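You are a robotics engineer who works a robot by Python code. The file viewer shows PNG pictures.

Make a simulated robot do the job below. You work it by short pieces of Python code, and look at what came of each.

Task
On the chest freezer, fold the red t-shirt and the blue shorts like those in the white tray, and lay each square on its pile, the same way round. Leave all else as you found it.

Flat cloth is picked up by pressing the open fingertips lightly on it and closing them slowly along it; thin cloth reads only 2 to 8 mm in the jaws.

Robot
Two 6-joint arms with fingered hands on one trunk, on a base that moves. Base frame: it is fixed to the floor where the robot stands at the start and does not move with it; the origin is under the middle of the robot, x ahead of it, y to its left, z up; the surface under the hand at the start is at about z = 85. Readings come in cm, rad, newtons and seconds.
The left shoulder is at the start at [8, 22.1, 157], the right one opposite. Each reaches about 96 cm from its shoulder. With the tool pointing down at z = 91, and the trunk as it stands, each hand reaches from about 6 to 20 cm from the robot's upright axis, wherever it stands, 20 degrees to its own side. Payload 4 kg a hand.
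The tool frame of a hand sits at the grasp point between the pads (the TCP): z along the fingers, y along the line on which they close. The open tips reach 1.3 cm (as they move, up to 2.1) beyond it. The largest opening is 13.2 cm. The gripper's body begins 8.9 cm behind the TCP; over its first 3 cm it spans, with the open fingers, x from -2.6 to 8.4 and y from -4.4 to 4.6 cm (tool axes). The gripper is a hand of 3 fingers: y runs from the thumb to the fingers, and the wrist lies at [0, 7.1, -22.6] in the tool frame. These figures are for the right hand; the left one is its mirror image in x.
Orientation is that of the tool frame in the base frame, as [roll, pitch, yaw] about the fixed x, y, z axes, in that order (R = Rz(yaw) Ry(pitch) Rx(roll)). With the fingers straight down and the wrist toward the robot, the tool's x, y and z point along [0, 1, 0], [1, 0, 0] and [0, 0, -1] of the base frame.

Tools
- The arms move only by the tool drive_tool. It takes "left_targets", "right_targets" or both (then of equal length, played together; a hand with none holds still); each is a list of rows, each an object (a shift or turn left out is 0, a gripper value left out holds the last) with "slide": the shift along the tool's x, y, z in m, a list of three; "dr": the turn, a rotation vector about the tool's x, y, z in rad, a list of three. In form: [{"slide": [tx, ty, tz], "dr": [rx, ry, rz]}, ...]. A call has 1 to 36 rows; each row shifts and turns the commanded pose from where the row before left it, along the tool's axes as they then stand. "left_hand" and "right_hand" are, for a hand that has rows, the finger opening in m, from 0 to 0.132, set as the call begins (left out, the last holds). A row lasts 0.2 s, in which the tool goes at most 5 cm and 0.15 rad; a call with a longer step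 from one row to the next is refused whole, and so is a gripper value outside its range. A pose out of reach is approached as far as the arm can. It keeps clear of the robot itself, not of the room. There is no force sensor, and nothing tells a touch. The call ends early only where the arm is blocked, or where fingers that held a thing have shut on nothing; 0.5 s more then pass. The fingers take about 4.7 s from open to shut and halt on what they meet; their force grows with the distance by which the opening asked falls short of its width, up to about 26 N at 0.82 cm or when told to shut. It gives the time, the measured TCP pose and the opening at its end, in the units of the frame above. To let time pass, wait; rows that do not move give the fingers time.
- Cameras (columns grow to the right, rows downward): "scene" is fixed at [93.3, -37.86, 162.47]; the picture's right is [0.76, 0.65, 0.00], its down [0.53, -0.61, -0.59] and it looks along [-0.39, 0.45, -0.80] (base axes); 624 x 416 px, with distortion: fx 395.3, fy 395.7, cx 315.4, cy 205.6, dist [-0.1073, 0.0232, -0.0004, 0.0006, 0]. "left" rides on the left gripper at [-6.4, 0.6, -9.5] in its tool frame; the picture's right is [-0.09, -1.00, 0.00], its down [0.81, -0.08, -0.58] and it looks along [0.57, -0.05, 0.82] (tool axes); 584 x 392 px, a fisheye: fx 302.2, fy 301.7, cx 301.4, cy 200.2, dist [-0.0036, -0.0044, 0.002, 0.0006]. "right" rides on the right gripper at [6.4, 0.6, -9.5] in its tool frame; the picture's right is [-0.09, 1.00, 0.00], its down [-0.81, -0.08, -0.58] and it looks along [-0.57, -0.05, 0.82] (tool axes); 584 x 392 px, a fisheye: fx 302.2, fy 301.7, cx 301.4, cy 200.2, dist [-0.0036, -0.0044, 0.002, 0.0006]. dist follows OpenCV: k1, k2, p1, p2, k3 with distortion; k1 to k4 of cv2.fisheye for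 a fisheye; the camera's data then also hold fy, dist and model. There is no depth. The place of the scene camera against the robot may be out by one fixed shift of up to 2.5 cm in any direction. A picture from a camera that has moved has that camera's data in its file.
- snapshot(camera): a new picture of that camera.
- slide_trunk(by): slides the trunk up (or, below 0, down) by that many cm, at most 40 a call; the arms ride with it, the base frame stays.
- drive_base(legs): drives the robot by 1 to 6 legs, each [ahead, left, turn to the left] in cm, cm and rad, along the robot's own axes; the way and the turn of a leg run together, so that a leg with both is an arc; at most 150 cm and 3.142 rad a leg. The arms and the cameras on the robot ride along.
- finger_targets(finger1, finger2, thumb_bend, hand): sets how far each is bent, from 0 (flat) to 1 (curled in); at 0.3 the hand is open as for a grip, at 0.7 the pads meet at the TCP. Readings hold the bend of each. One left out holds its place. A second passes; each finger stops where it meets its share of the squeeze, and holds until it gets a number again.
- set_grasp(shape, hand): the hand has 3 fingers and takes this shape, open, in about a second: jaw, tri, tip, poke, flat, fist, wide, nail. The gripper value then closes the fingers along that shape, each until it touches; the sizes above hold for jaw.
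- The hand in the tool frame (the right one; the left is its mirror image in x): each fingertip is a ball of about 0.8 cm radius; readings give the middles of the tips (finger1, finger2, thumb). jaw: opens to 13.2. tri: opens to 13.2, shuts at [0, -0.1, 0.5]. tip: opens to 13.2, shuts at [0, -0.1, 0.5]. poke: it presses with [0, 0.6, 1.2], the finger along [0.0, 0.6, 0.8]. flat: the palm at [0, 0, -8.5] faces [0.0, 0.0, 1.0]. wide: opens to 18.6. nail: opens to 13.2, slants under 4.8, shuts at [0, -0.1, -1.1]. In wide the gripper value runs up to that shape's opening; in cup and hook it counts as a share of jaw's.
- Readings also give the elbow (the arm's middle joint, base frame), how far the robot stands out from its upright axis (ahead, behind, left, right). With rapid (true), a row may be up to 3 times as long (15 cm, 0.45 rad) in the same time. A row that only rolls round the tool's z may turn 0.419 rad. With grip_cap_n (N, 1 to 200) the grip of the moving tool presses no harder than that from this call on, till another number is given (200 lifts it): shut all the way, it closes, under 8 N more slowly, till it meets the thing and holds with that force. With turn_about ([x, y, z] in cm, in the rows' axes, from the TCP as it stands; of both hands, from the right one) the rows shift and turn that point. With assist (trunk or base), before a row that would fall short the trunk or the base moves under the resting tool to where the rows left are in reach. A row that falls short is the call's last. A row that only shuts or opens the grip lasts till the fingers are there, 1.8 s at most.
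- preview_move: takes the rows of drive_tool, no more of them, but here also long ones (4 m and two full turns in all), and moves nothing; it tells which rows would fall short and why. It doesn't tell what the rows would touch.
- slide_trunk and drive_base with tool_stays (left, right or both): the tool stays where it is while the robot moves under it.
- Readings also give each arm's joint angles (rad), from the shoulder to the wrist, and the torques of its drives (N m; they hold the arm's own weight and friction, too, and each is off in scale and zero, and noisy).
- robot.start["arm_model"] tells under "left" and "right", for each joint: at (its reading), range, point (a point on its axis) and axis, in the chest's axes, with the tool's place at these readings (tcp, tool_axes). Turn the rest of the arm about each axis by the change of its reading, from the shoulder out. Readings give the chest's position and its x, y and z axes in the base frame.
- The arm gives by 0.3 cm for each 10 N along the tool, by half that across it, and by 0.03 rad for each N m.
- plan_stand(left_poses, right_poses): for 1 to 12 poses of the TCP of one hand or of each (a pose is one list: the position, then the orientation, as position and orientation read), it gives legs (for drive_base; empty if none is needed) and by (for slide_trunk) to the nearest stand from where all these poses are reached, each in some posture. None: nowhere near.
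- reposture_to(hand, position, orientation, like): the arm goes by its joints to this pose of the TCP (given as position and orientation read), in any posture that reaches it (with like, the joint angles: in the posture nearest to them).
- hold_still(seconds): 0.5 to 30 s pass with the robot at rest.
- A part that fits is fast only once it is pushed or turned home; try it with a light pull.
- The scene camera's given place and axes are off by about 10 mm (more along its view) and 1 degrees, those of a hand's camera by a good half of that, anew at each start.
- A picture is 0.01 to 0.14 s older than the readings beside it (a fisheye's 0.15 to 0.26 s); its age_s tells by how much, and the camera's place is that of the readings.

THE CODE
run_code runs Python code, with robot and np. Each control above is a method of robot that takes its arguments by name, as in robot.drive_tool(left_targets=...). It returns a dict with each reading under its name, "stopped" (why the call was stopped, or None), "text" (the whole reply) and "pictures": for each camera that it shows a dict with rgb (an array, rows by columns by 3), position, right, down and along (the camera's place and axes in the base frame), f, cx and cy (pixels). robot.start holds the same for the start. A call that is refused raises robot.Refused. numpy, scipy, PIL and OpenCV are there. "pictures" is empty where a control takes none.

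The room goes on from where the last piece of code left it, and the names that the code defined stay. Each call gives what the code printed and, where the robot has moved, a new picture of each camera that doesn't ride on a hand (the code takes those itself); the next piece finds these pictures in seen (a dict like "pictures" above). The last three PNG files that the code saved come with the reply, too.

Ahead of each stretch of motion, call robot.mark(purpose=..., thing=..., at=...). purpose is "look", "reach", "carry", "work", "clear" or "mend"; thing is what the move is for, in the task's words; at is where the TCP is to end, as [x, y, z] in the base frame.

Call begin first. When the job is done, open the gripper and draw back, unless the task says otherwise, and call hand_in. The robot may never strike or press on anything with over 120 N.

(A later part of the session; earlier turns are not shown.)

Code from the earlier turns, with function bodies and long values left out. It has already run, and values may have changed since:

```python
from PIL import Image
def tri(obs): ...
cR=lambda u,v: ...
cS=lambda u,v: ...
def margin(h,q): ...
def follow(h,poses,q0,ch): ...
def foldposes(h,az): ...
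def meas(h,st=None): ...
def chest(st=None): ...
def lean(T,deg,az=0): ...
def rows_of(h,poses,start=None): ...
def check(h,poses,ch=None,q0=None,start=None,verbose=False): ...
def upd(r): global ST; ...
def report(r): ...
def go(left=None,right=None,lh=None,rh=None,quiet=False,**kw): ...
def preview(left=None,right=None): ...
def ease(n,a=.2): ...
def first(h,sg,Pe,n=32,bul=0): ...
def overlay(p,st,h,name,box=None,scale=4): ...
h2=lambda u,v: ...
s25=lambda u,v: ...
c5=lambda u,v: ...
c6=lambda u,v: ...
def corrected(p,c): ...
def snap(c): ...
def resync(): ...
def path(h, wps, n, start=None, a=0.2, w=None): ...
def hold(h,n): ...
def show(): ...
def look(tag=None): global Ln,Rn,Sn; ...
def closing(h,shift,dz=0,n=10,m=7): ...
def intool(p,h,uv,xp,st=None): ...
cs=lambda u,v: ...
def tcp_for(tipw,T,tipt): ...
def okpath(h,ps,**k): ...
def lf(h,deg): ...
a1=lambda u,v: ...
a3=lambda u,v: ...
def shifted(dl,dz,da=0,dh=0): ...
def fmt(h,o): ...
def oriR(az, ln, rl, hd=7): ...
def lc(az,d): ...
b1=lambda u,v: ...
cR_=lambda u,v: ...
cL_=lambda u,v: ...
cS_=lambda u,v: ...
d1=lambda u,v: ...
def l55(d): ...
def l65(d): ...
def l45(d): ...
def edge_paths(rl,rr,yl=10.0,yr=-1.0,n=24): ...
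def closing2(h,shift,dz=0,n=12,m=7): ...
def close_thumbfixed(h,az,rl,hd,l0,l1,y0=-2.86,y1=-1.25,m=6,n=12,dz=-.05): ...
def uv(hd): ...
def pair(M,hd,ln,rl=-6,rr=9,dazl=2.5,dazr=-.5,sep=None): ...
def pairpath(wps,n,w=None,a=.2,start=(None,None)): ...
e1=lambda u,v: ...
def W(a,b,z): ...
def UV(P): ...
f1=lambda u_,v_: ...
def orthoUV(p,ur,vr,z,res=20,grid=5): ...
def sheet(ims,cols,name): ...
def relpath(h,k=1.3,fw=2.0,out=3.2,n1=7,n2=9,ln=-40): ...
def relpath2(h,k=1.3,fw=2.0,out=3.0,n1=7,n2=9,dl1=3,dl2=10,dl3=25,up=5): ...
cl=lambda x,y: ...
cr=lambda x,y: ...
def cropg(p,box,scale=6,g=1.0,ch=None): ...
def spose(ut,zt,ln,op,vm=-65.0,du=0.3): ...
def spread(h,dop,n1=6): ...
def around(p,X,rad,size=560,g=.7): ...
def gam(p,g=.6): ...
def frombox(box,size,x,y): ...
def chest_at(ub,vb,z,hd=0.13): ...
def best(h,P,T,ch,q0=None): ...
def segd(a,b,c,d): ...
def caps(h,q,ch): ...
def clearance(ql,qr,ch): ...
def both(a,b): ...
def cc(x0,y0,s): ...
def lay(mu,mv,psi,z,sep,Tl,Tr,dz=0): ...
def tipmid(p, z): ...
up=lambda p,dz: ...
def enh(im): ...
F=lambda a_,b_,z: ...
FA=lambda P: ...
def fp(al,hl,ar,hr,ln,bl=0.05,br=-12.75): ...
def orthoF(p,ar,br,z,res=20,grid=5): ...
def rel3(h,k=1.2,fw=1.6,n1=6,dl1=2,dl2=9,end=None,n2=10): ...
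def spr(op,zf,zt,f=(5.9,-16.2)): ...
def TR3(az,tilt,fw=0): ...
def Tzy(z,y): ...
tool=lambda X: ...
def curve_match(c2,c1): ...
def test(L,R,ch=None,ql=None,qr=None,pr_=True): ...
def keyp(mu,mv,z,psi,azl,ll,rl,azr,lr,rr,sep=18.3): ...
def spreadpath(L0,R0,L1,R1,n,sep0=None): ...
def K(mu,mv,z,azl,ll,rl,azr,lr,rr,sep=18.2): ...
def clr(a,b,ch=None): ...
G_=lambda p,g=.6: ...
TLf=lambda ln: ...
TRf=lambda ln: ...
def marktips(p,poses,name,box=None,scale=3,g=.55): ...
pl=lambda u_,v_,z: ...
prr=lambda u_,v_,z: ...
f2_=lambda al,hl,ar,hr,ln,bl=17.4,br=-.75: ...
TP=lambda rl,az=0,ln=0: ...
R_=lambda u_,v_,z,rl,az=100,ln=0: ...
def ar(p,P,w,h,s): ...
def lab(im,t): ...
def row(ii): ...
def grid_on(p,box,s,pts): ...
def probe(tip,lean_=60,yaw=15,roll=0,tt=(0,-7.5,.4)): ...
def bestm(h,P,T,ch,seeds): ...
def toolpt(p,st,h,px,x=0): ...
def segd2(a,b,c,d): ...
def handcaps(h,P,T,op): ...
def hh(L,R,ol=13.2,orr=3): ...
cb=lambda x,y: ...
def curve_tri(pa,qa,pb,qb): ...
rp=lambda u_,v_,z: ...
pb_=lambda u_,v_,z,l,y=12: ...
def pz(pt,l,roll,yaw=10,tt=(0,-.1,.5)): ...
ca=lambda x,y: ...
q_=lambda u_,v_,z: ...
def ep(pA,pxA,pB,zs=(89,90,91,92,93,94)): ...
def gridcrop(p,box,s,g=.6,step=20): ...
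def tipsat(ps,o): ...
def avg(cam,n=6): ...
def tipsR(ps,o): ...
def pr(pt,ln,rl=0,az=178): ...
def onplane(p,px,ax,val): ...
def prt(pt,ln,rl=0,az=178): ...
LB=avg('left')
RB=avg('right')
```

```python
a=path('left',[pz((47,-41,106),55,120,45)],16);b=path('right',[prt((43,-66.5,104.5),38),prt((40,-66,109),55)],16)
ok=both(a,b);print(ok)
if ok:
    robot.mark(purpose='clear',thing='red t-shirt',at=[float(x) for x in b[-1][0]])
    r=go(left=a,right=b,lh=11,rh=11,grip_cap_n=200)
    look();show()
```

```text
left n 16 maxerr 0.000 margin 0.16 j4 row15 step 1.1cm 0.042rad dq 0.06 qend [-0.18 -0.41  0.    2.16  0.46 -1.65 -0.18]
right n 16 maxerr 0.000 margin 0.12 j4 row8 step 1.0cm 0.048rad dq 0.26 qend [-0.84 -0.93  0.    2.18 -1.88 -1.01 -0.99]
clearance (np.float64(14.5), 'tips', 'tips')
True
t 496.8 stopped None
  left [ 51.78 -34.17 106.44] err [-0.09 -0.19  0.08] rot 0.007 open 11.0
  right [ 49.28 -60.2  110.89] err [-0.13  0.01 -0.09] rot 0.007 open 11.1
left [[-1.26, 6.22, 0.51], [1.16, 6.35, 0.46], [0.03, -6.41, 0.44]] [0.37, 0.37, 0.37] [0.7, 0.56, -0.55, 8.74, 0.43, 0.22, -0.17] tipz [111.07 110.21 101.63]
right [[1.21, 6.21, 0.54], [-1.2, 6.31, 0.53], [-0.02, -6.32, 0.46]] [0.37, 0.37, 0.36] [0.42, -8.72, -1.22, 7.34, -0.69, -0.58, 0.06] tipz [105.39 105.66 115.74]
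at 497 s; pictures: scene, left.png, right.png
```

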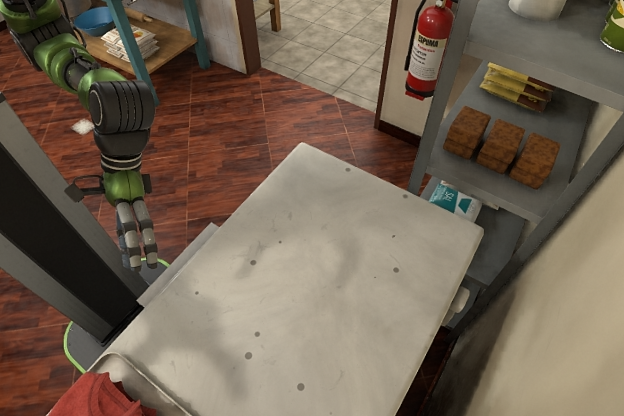

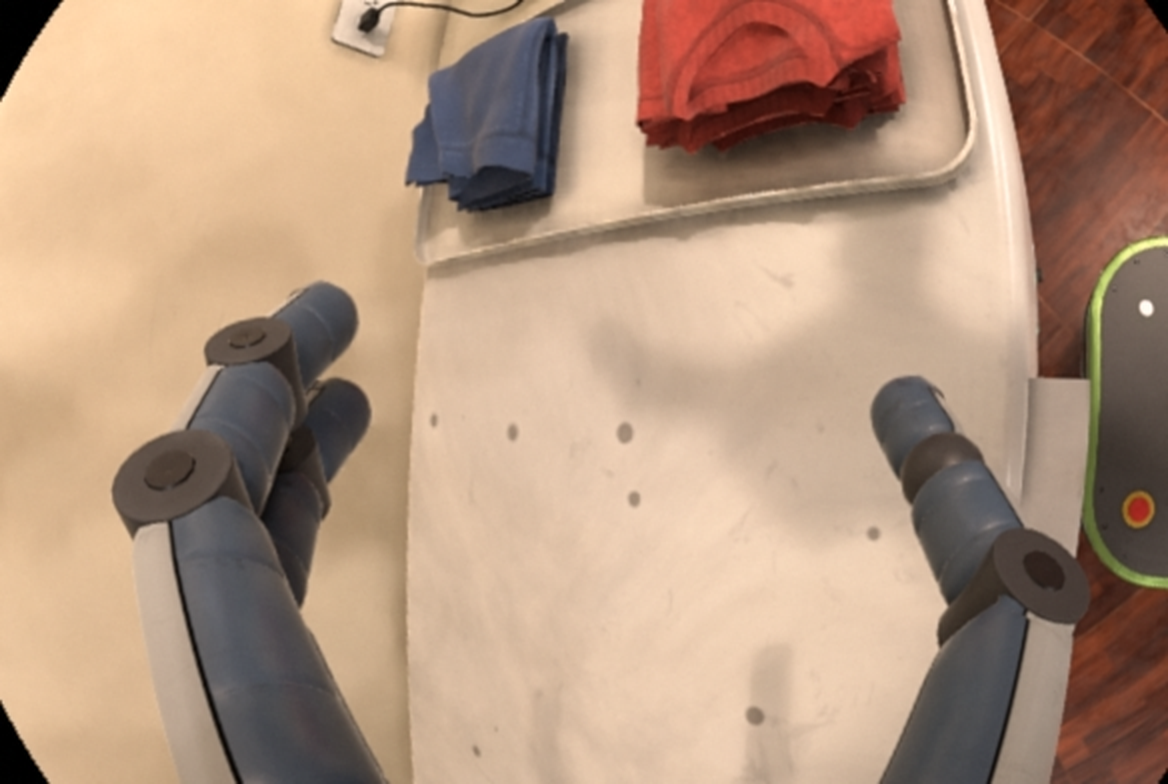

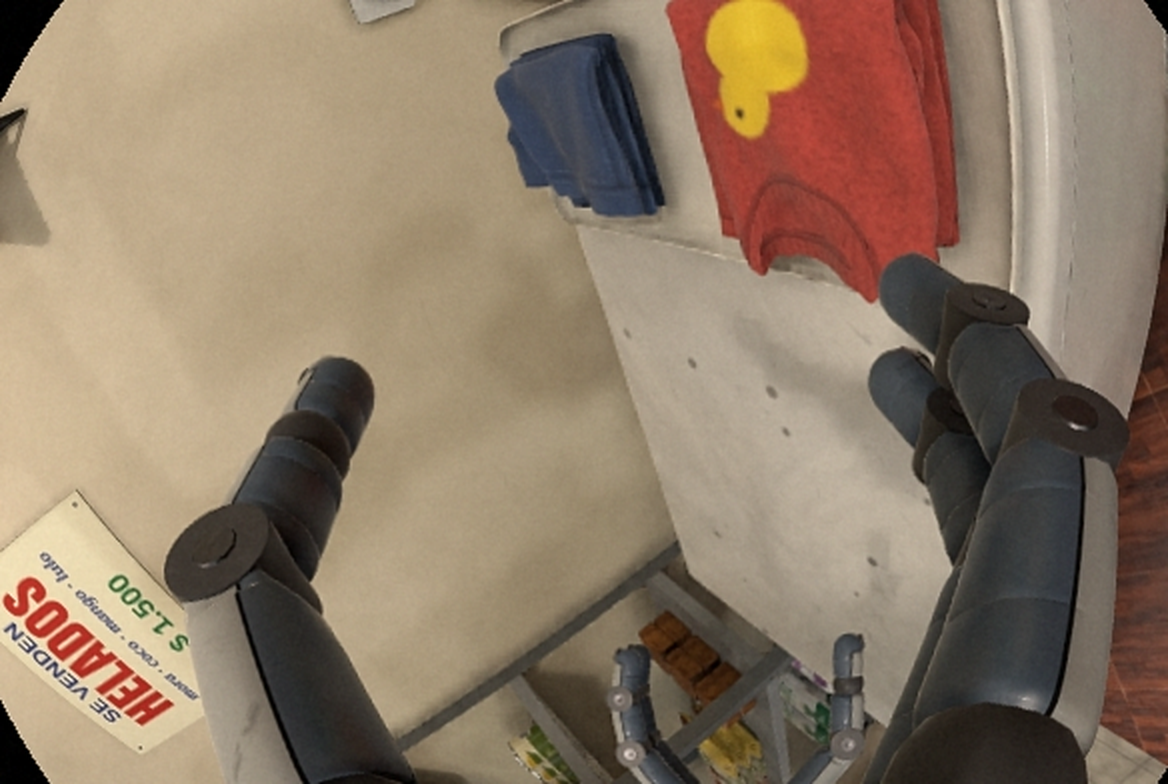

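```python
LF=avg('left');RF=avg('right')
gridcrop(LF,(190,0,470,140),4,.7).save('a.png');gridcrop(RF,(235,0,490,160),4,.7).save('b.png')
for nm,ob in [('shorts far corner',[(LF,(203,91)),(RF,(263,93))]),('shorts near hem corner',[(LF,(267,87)),(RF,(318,107))]),('shorts near fold corner',[(LF,(274,9)),(RF,(300,18))])]:
    X,e=tri(ob);print(nm,UV(X).round(1),e)
S=Image.new('RGB',(1200,720))
S.paste(orthoUV(RF,(66,96),(-80,-50),90.5,res=20,grid=2),(0,0));S.paste(orthoUV(LF,(66,96),(-80,-50),90.5,res=20,grid=2),(600,0));S.save('c.png')
```

```text
shorts far corner [ 86.8 -60.2  90.9] [0.5, 0.5]
shorts near hem corner [ 71.5 -57.7  89. ] [2.8, 2.5]
shorts near fold corner [ 71.9 -72.6  88.1] [2.5, 2.8]
at 497 s; pictures: a.png, b.png, c.png
```

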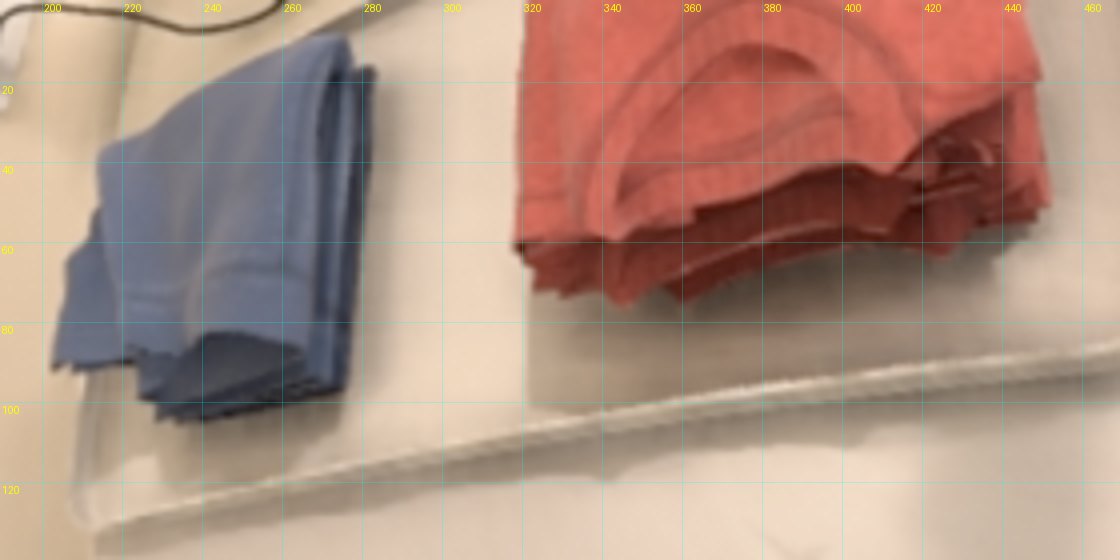

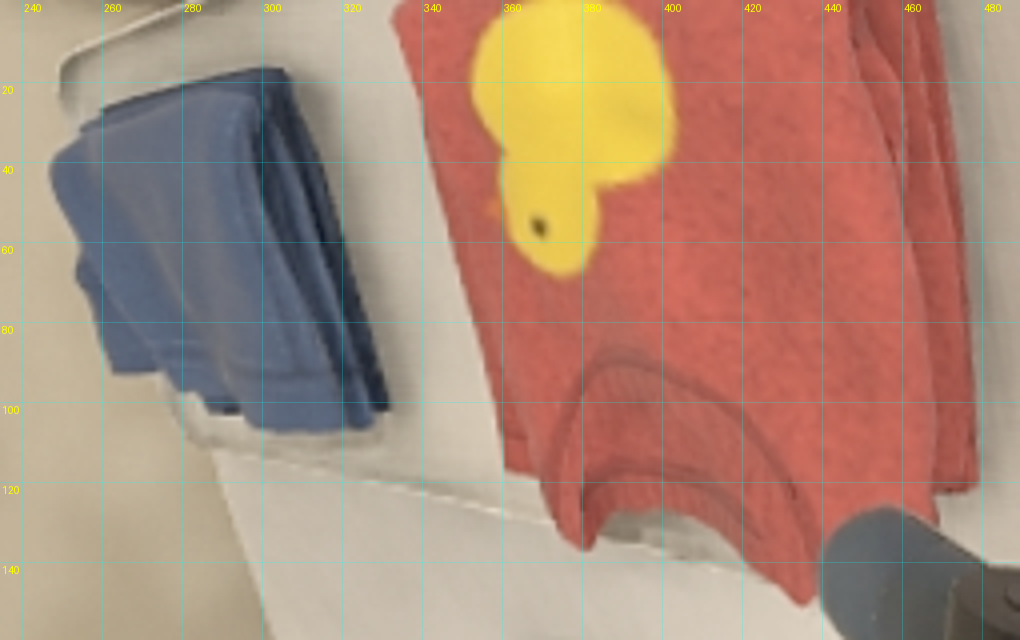

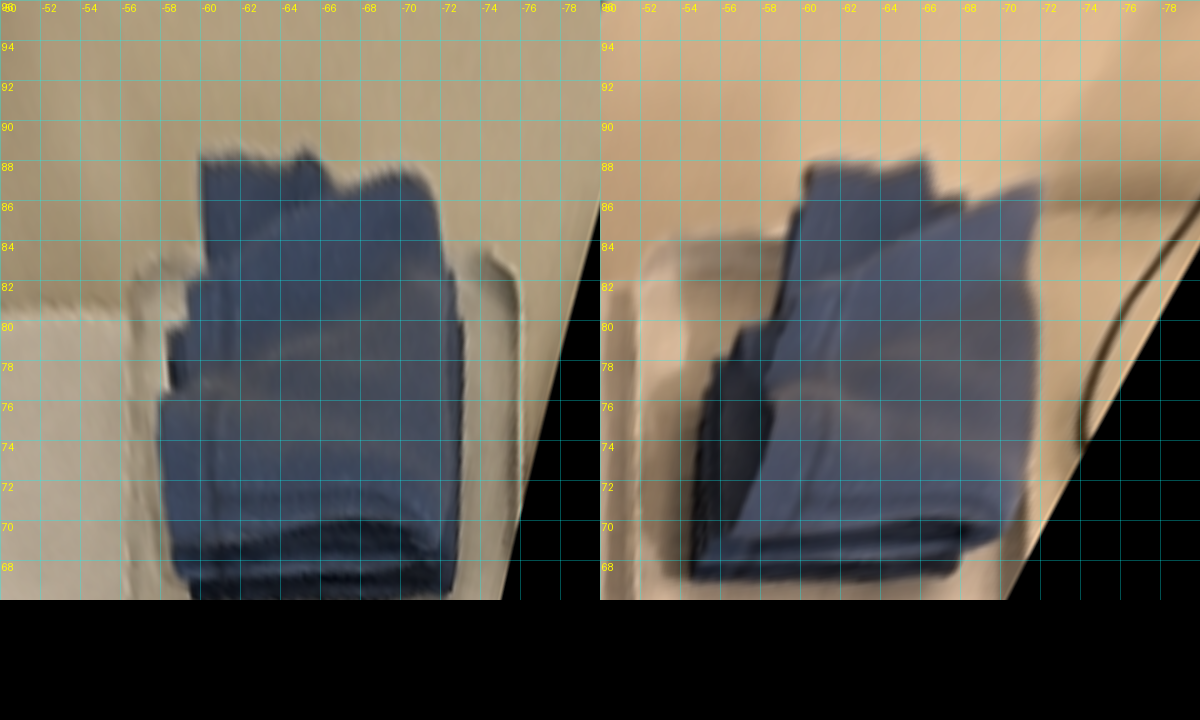

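Request:
hand_in()

```text
Handed in.
```

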